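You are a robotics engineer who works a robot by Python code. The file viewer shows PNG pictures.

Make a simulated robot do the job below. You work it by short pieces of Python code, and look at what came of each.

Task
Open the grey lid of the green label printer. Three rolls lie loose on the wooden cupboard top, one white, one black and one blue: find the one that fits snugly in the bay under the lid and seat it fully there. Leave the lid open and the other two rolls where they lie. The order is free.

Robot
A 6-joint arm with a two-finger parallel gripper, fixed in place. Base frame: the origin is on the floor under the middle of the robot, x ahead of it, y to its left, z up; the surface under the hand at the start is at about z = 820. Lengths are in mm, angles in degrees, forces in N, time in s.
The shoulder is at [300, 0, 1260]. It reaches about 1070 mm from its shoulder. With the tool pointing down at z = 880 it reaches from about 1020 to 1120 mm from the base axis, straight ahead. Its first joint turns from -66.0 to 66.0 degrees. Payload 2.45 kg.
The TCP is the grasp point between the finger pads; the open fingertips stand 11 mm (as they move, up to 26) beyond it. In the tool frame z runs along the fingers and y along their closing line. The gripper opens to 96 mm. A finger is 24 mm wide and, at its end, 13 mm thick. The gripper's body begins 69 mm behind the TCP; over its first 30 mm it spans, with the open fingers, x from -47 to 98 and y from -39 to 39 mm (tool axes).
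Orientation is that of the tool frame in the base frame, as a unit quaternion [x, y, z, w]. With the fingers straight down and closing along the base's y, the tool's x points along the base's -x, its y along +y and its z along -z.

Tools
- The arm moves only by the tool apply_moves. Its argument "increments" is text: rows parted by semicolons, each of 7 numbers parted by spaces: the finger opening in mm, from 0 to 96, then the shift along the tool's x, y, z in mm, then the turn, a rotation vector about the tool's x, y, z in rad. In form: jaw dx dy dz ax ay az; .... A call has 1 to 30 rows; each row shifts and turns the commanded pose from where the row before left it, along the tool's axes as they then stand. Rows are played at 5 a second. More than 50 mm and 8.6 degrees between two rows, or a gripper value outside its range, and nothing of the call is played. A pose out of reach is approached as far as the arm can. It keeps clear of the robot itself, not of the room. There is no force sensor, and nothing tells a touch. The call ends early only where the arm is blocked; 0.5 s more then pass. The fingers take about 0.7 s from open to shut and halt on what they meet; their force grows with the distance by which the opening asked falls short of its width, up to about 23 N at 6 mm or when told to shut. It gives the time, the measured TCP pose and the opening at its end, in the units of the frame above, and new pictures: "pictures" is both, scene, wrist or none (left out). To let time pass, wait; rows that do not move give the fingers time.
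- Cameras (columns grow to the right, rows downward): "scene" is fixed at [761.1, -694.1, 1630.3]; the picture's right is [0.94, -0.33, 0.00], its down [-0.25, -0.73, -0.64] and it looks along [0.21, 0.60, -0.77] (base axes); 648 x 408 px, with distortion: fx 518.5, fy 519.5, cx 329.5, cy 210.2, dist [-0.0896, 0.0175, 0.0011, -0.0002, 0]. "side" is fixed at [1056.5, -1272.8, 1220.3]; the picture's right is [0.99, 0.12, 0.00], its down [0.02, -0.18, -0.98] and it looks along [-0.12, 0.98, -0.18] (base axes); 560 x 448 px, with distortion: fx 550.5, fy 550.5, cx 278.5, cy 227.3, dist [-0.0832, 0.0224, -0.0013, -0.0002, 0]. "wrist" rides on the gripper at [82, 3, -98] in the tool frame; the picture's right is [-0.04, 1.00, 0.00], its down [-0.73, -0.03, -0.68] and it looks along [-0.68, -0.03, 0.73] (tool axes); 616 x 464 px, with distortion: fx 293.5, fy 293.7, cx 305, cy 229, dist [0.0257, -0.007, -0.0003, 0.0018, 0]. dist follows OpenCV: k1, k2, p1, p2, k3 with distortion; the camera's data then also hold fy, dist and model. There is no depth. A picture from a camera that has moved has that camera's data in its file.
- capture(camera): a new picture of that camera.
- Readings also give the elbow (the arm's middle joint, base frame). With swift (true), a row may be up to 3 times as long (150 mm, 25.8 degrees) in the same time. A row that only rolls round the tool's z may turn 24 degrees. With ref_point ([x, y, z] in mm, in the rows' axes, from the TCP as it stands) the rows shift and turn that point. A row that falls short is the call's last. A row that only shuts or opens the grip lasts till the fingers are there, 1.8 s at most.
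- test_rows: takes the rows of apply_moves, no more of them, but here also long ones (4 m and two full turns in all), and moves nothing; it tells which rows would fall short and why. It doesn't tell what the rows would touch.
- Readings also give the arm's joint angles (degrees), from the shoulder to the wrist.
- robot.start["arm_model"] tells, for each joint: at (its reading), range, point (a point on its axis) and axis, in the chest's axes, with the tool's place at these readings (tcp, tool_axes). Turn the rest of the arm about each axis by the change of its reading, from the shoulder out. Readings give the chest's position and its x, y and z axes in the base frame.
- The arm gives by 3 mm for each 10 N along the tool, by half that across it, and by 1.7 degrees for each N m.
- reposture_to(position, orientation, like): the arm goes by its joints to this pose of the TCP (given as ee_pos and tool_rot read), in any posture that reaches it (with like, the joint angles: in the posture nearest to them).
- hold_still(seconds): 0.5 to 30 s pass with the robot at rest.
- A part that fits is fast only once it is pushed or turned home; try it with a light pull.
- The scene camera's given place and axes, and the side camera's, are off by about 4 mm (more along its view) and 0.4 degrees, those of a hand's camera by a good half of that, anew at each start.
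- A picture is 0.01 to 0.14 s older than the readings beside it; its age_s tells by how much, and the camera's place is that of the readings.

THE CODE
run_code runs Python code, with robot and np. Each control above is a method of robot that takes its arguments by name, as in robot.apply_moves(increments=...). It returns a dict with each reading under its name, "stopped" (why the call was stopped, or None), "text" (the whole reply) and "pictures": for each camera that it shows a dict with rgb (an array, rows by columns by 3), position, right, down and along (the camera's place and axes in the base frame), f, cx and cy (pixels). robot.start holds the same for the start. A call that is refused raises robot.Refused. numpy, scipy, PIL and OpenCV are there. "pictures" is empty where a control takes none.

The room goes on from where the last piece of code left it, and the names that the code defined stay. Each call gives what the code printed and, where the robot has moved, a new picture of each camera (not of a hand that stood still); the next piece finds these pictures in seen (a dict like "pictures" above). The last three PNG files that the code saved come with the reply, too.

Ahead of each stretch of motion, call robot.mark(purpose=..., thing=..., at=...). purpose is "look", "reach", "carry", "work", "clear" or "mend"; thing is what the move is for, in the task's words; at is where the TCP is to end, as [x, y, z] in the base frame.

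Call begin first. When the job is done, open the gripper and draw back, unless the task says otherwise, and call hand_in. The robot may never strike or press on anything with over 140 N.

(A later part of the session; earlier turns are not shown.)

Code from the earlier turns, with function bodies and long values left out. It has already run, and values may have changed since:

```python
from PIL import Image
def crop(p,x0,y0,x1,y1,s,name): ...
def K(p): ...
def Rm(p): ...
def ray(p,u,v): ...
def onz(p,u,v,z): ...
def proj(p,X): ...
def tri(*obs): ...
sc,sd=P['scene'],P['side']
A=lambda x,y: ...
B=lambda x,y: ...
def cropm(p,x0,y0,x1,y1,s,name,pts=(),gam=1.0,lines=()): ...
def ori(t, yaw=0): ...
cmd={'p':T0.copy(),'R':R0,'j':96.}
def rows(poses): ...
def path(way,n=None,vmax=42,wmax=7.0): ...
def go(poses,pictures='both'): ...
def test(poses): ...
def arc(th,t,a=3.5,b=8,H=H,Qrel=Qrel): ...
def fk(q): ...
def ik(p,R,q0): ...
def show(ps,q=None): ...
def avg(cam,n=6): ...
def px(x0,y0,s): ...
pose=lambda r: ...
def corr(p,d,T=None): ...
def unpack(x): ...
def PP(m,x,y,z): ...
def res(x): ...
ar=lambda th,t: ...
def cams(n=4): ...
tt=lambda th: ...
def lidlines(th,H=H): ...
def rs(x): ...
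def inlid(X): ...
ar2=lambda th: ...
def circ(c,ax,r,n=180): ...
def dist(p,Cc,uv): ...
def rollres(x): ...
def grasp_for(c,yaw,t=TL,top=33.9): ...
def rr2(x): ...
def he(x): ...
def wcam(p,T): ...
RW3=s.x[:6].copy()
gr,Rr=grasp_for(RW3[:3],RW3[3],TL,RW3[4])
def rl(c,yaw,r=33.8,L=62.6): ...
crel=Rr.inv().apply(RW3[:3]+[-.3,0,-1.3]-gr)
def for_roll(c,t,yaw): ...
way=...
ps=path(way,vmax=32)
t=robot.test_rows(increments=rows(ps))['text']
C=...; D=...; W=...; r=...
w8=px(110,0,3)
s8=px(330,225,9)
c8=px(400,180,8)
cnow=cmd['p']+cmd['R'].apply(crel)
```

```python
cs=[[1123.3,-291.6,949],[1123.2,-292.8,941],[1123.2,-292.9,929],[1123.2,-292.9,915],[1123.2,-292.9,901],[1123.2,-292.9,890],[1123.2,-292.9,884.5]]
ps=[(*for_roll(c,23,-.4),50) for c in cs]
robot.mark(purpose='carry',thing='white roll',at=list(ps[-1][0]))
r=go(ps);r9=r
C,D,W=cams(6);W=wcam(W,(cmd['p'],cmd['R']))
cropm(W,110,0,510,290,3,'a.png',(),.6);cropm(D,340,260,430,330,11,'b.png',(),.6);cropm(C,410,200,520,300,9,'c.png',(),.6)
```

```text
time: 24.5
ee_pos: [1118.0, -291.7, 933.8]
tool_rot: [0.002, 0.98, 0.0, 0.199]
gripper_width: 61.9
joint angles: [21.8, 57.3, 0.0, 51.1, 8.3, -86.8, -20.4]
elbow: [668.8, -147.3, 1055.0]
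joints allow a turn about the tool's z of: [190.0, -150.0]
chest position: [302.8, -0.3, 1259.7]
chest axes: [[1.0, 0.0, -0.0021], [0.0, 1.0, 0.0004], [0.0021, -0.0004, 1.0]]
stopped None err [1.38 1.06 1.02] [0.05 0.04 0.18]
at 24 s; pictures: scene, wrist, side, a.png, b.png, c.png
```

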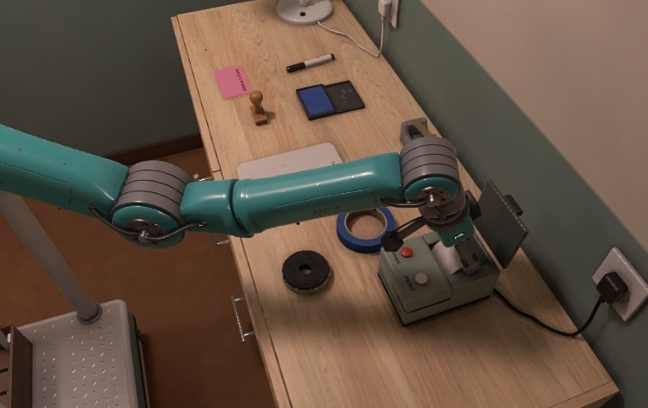

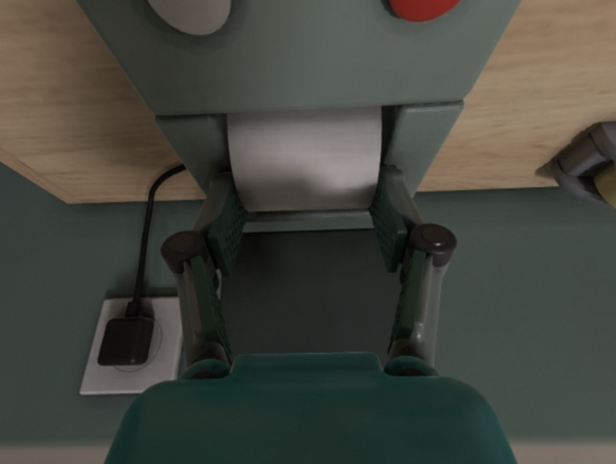

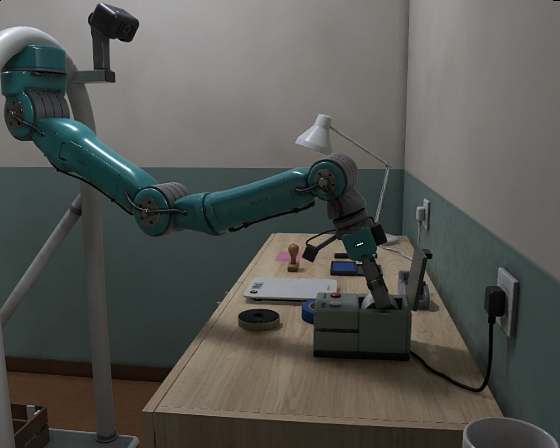

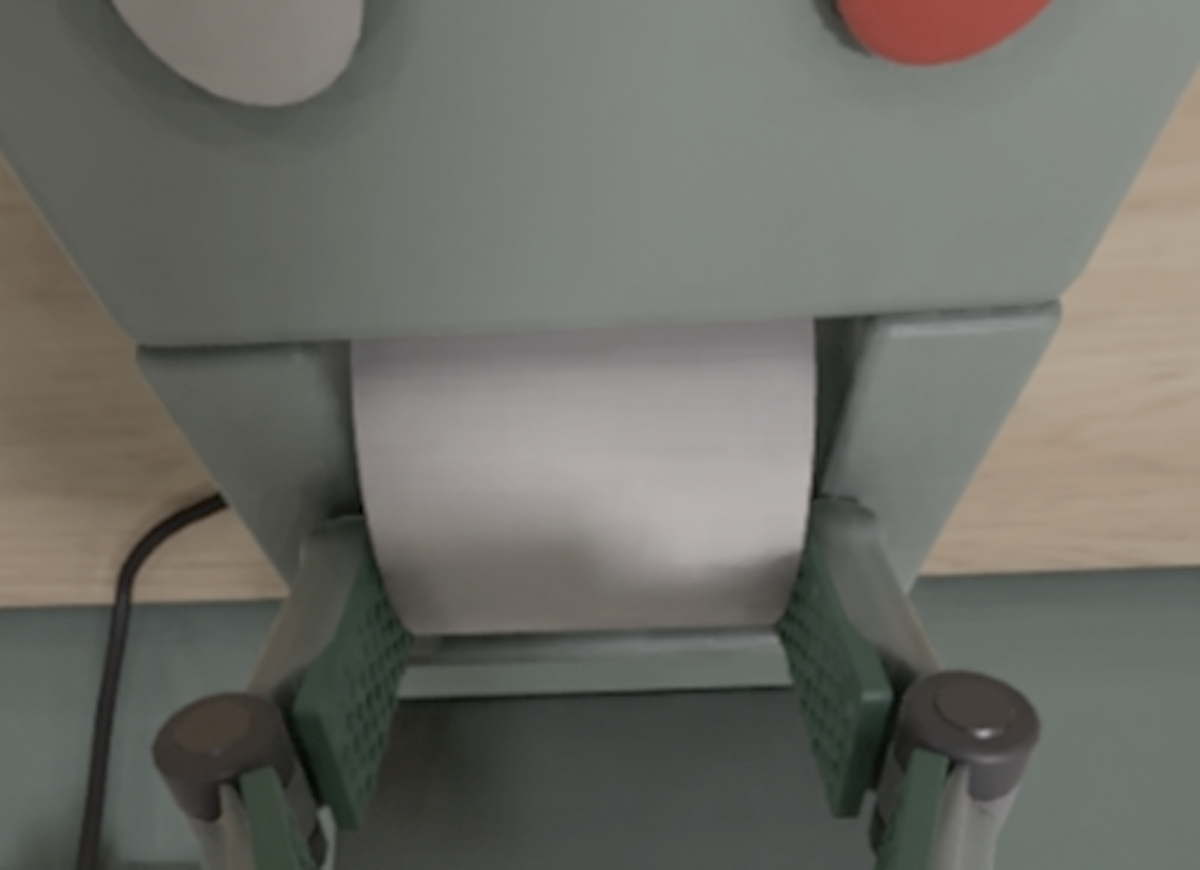

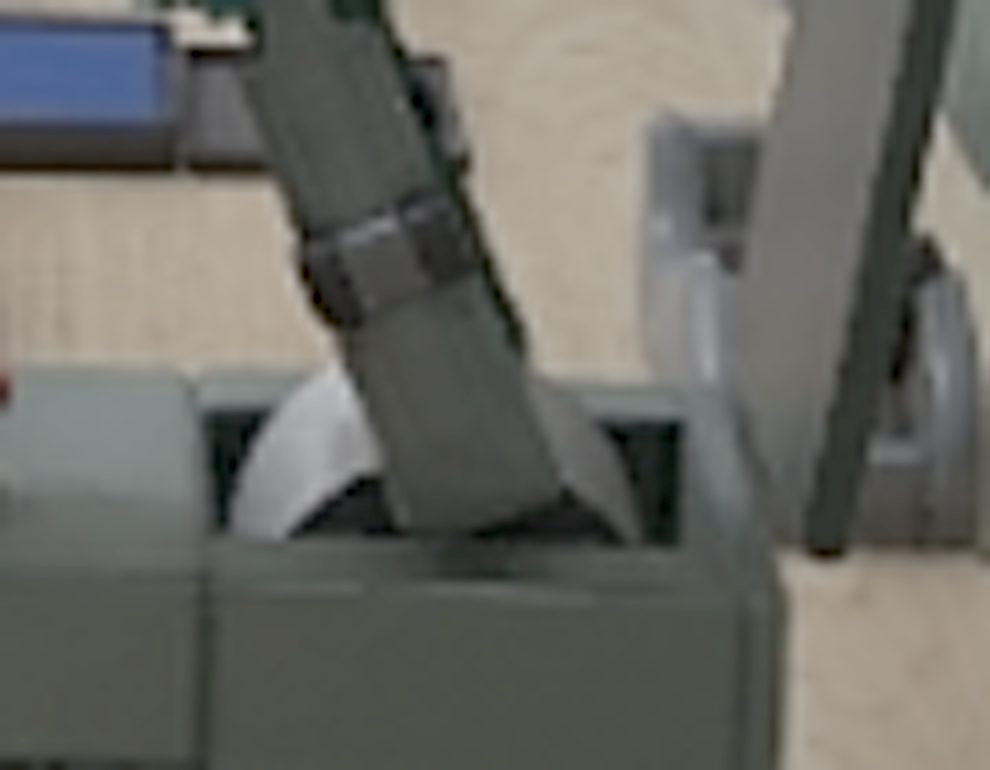

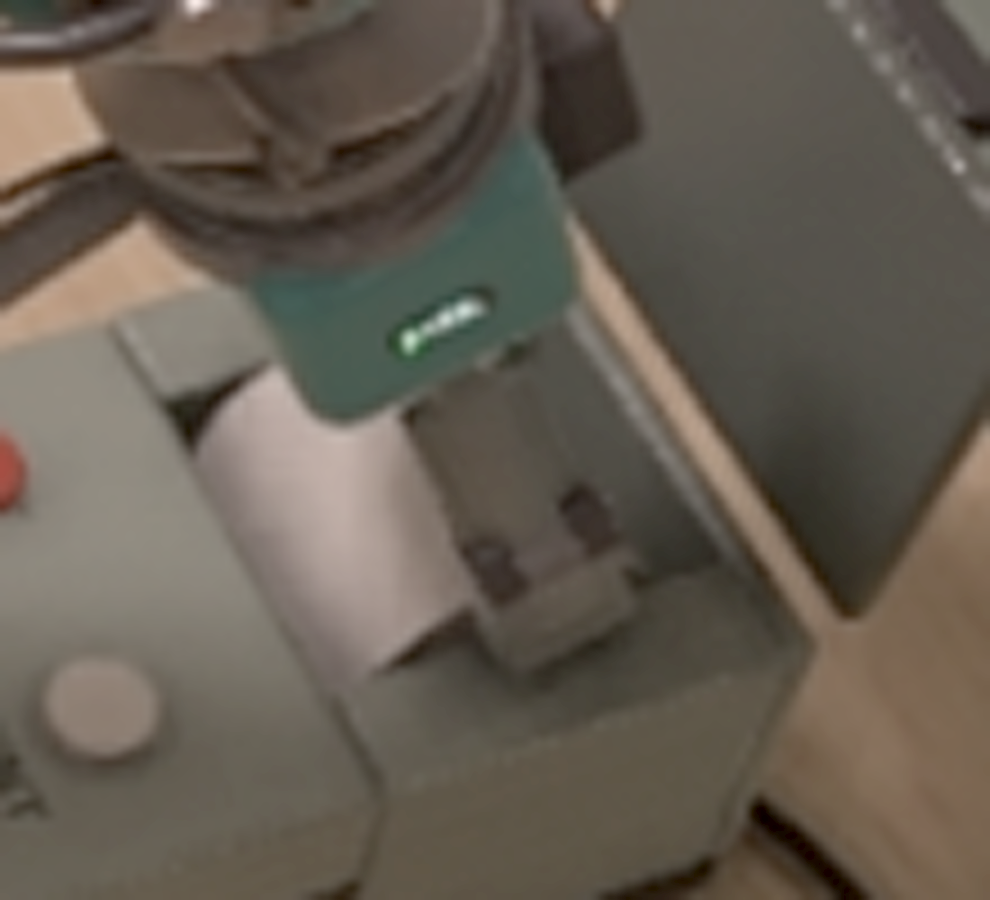

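```python
robot.mark(purpose='clear',thing='white roll',at=list(cmd['p']))
r=go([(cmd['p'].copy(),cmd['R'],72)]);r10=r
C,D,W=cams(6);W=wcam(W,(cmd['p'],cmd['R']))
cropm(W,110,0,510,290,3,'a.png',(),.6,rl([1123.2,-292,864],-.4));cropm(D,340,260,430,330,11,'b.png',(),.6);cropm(C,410,200,520,300,9,'c.png',(),.6)
```

```text
time: 25.1
ee_pos: [1117.2, -291.5, 933.8]
tool_rot: [0.001, 0.98, 0.0, 0.199]
gripper_width: 71.5
joint angles: [21.8, 57.4, 0.0, 50.9, 8.3, -86.7, -20.4]
elbow: [671.0, -148.8, 1055.4]
joints allow a turn about the tool's z of: [190.0, -150.0]
chest position: [302.7, -0.3, 1259.7]
chest axes: [[1.0, 0.0, -0.0021], [0.0, 1.0, 0.0004], [0.0021, -0.0004, 1.0]]
stopped None err [0.58 1.26 1.02] [0.02 0.04 0.29]
at 25 s; pictures: scene, wrist, side, a.png, b.png, c.png
```

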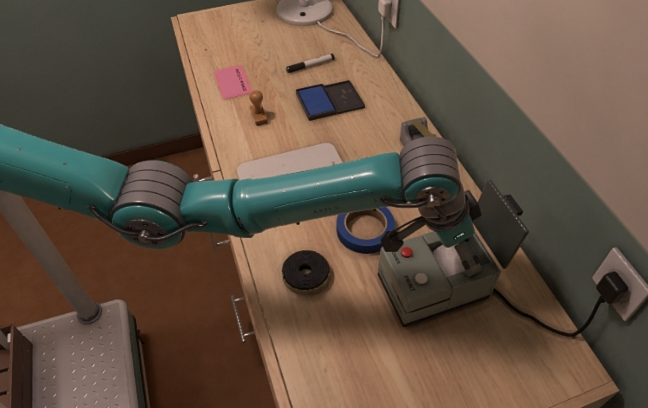

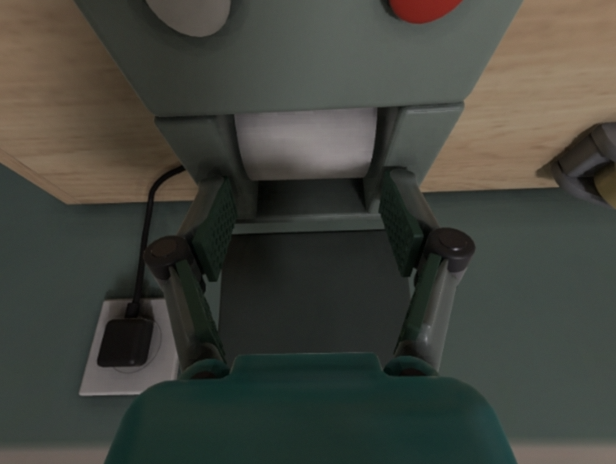

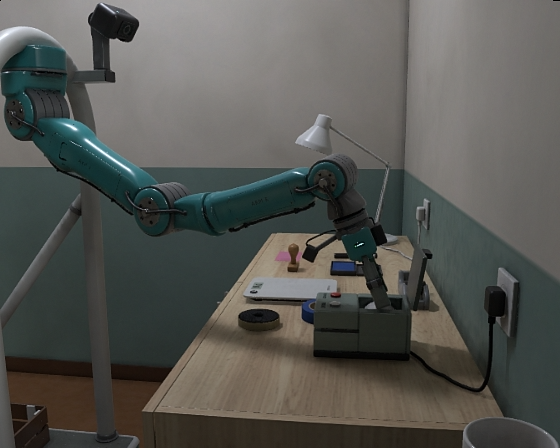

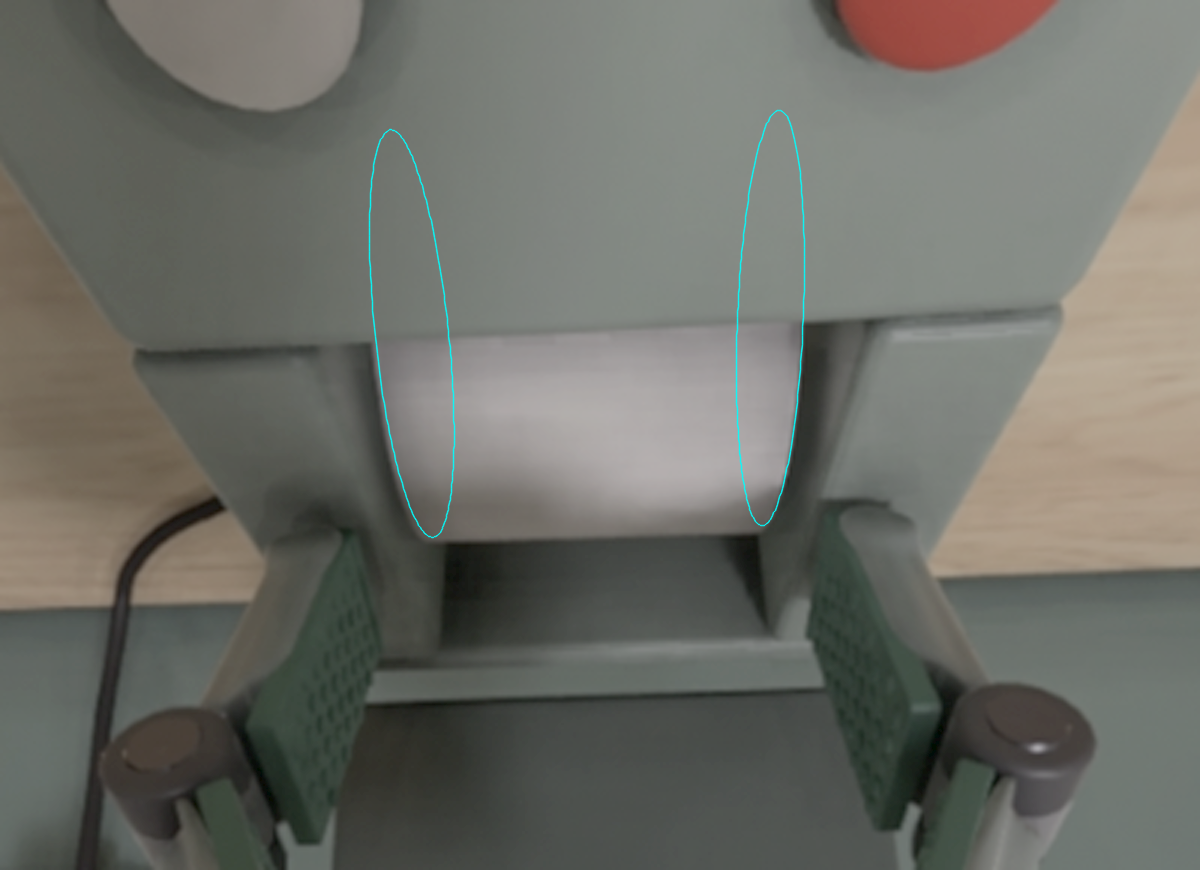

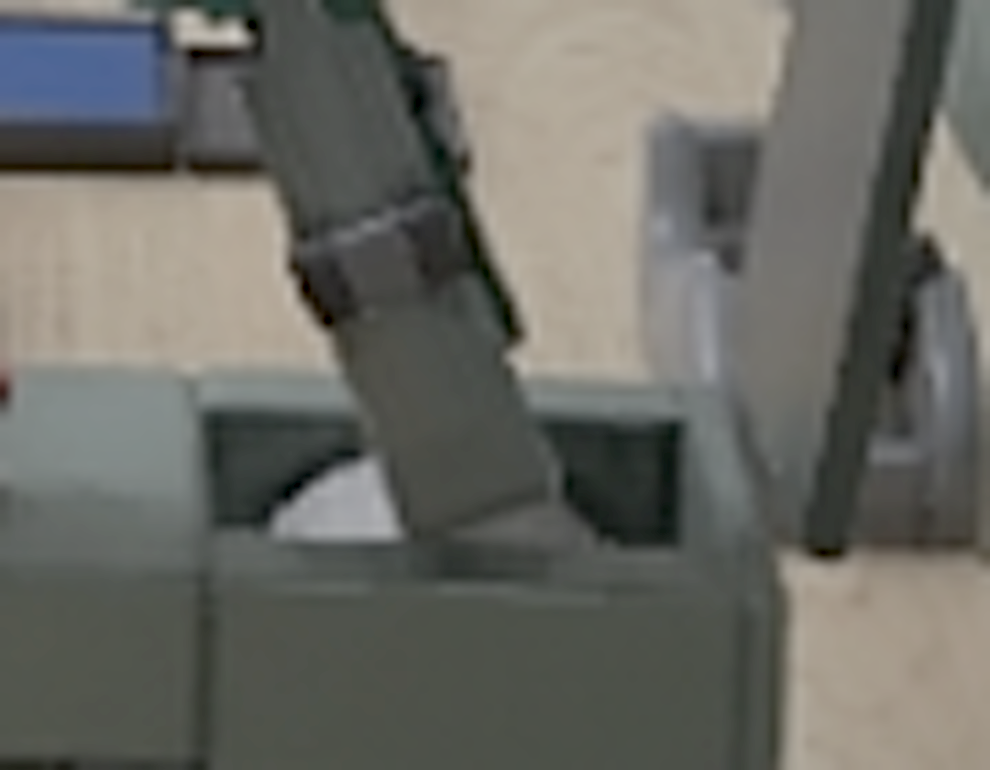

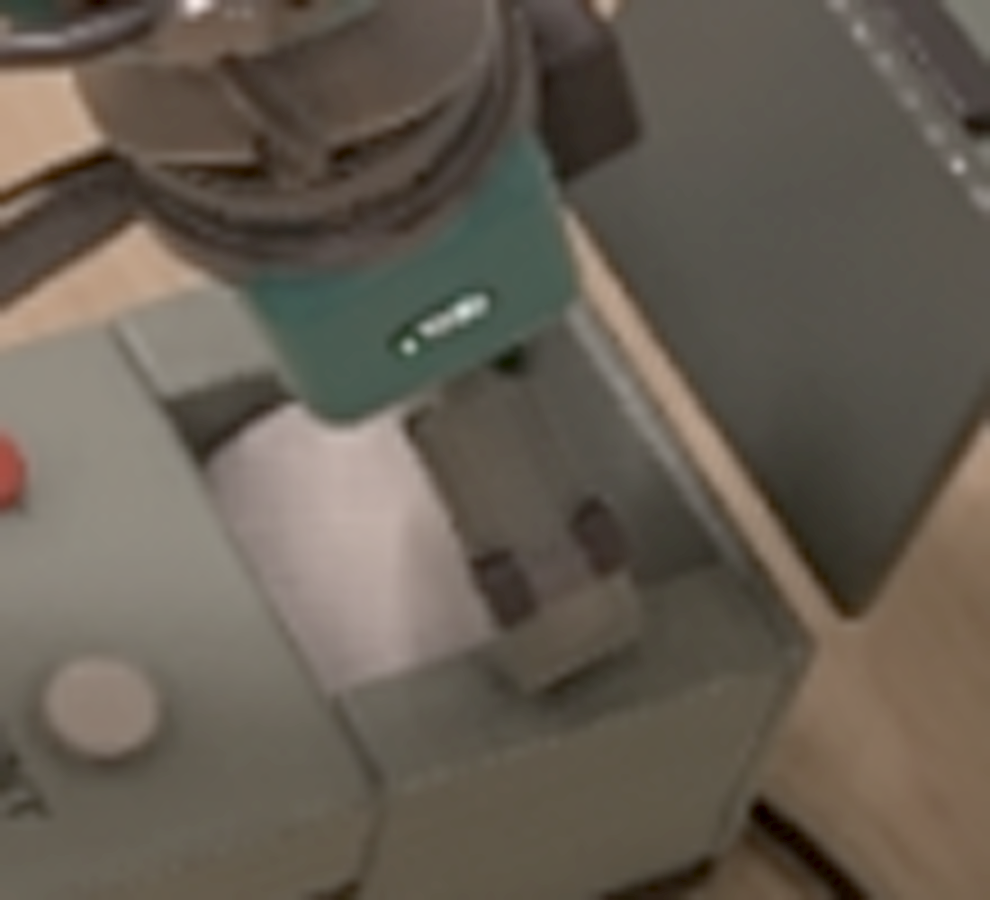

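```python
end=np.array([1050,-285,1050.])
ps=path([(cmd['p']+[-14,0,40],cmd['R'],84),(end,ori(27,-3),96)])
t=robot.test_rows(increments=rows(ps))['text'];print(t)
robot.mark(purpose='clear',thing='label printer',at=list(end))
r=go(ps)
C,D,W=cams(6);W=wcam(W,(cmd['p'],cmd['R']))
RL=rl([1123.3,-290.5,867],-.4)
cropm(D,305,240,440,365,8,'b.png',(),.6,RL[1:]);cropm(C,370,175,535,335,6,'c.png',(),.6,RL[1:])
Image.fromarray(np.clip(np.abs(C['rgb'].astype(int)-sc['rgb'])*3,0,255).astype(np.uint8)).resize((1296,816)).save('a.png')
```

```text
every row is in reach
time: 26.6
ee_pos: [1049.0, -285.0, 1050.7]
tool_rot: [0.028, 0.972, -0.008, 0.234]
gripper_width: 94.8
joint angles: [23.2, 52.5, 0.0, 78.4, 9.2, -104.9, -15.6]
elbow: [649.3, -148.2, 1023.0]
joints allow a turn about the tool's z of: [180.0, -150.0]
chest position: [302.7, -0.2, 1259.7]
chest axes: [[1.0, 0.0, -0.002], [0.0, 1.0, 0.0004], [0.002, -0.0004, 1.0]]
stopped None err [-1.   0.   0.7] [-0.14 -0.07 -0.33]
at 27 s; pictures: scene, wrist, side, b.png, c.png, a.png
```

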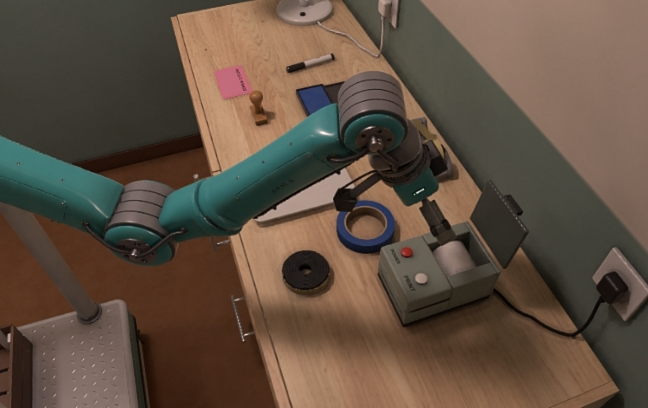

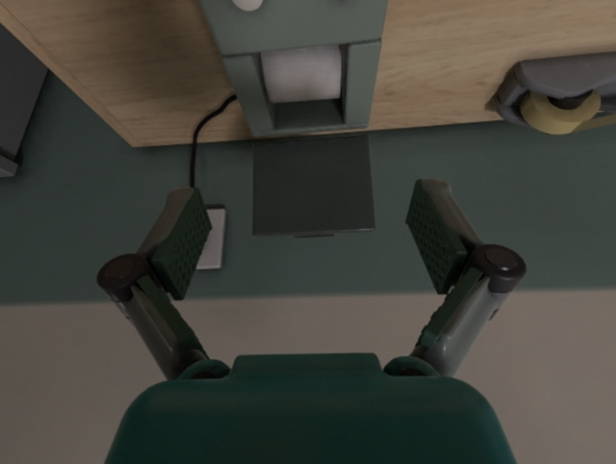

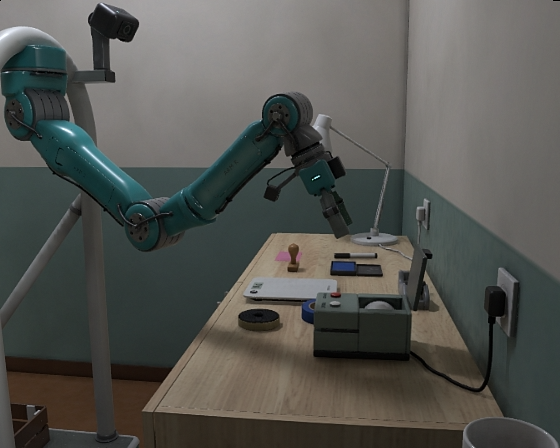

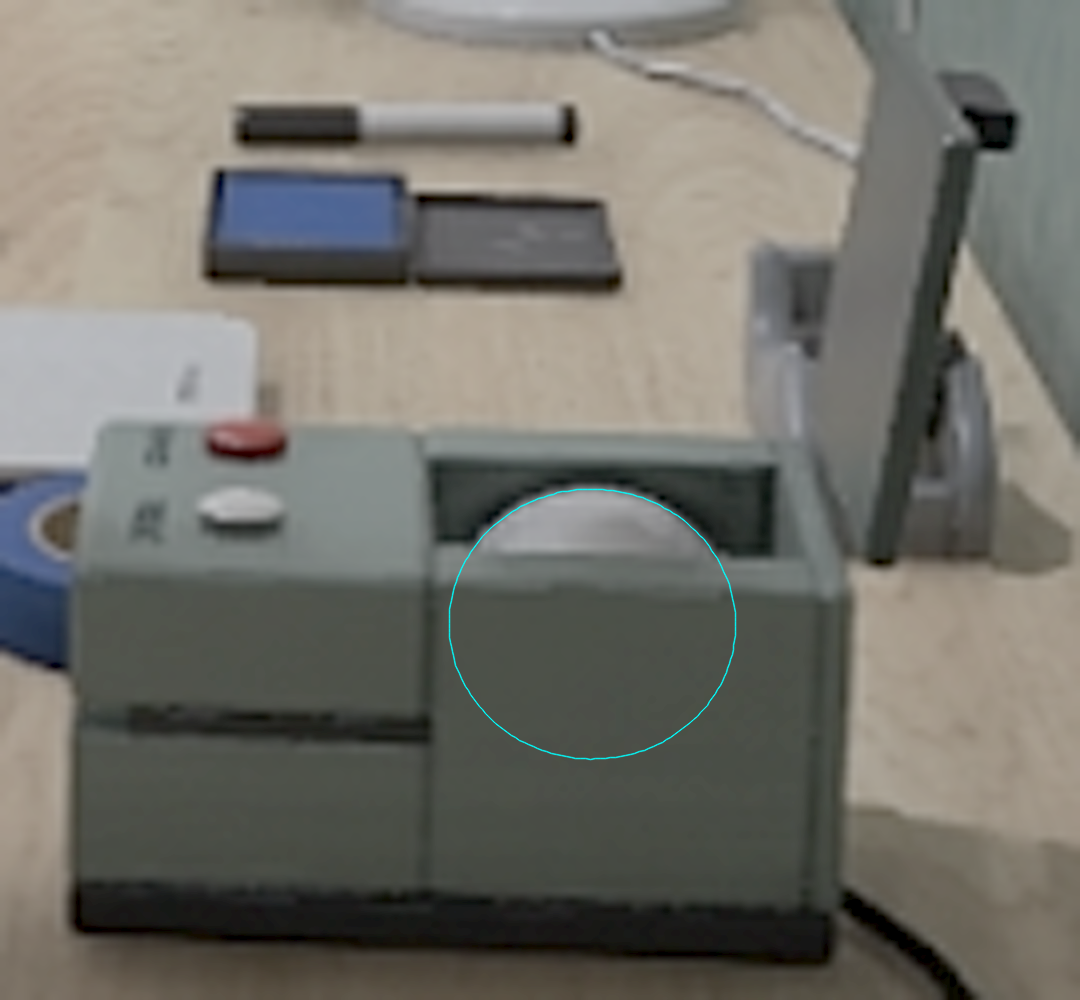

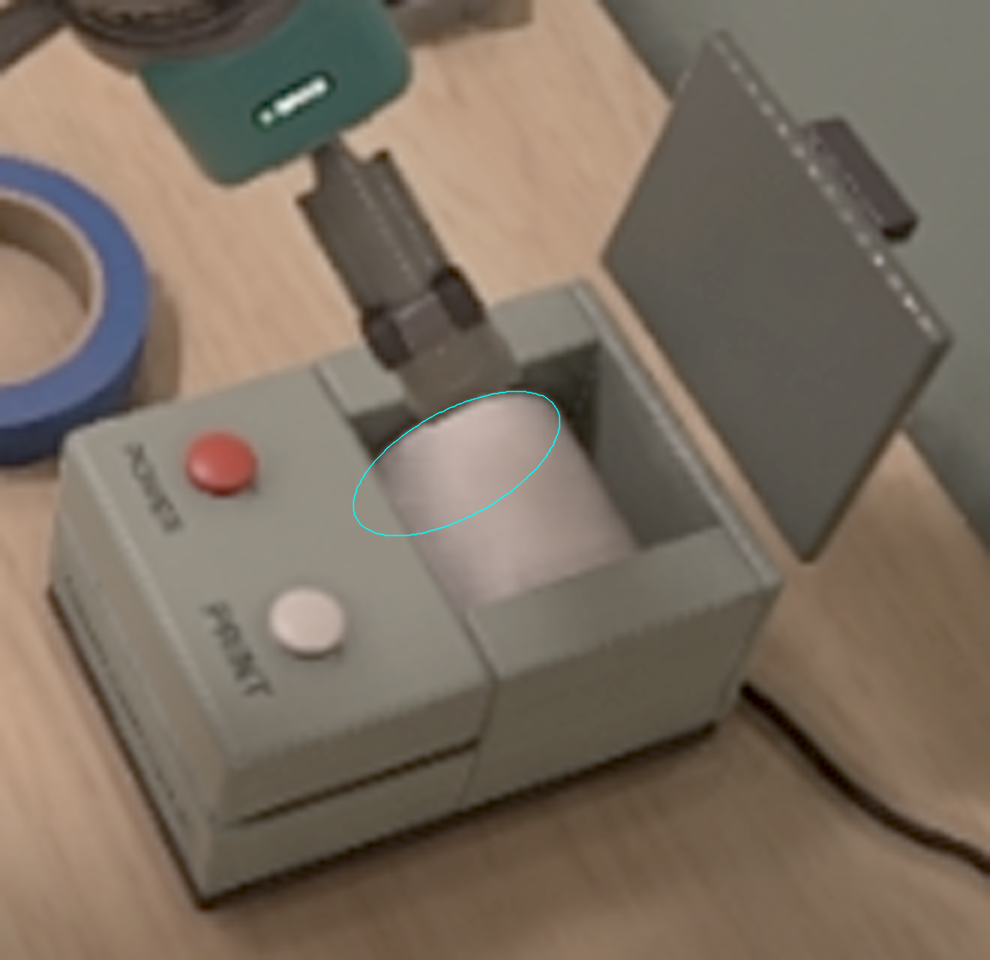

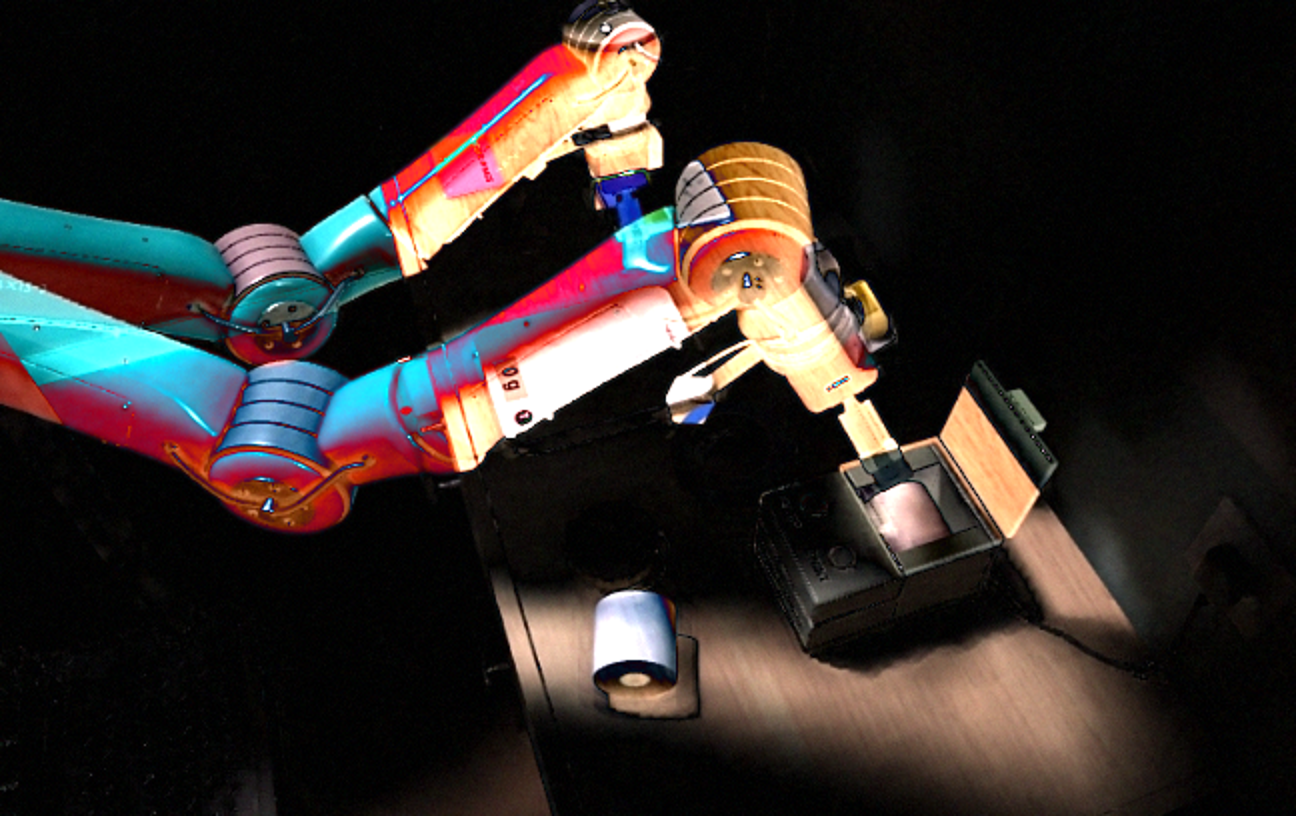

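Request:
hand_in()

```text
Handed in.
```

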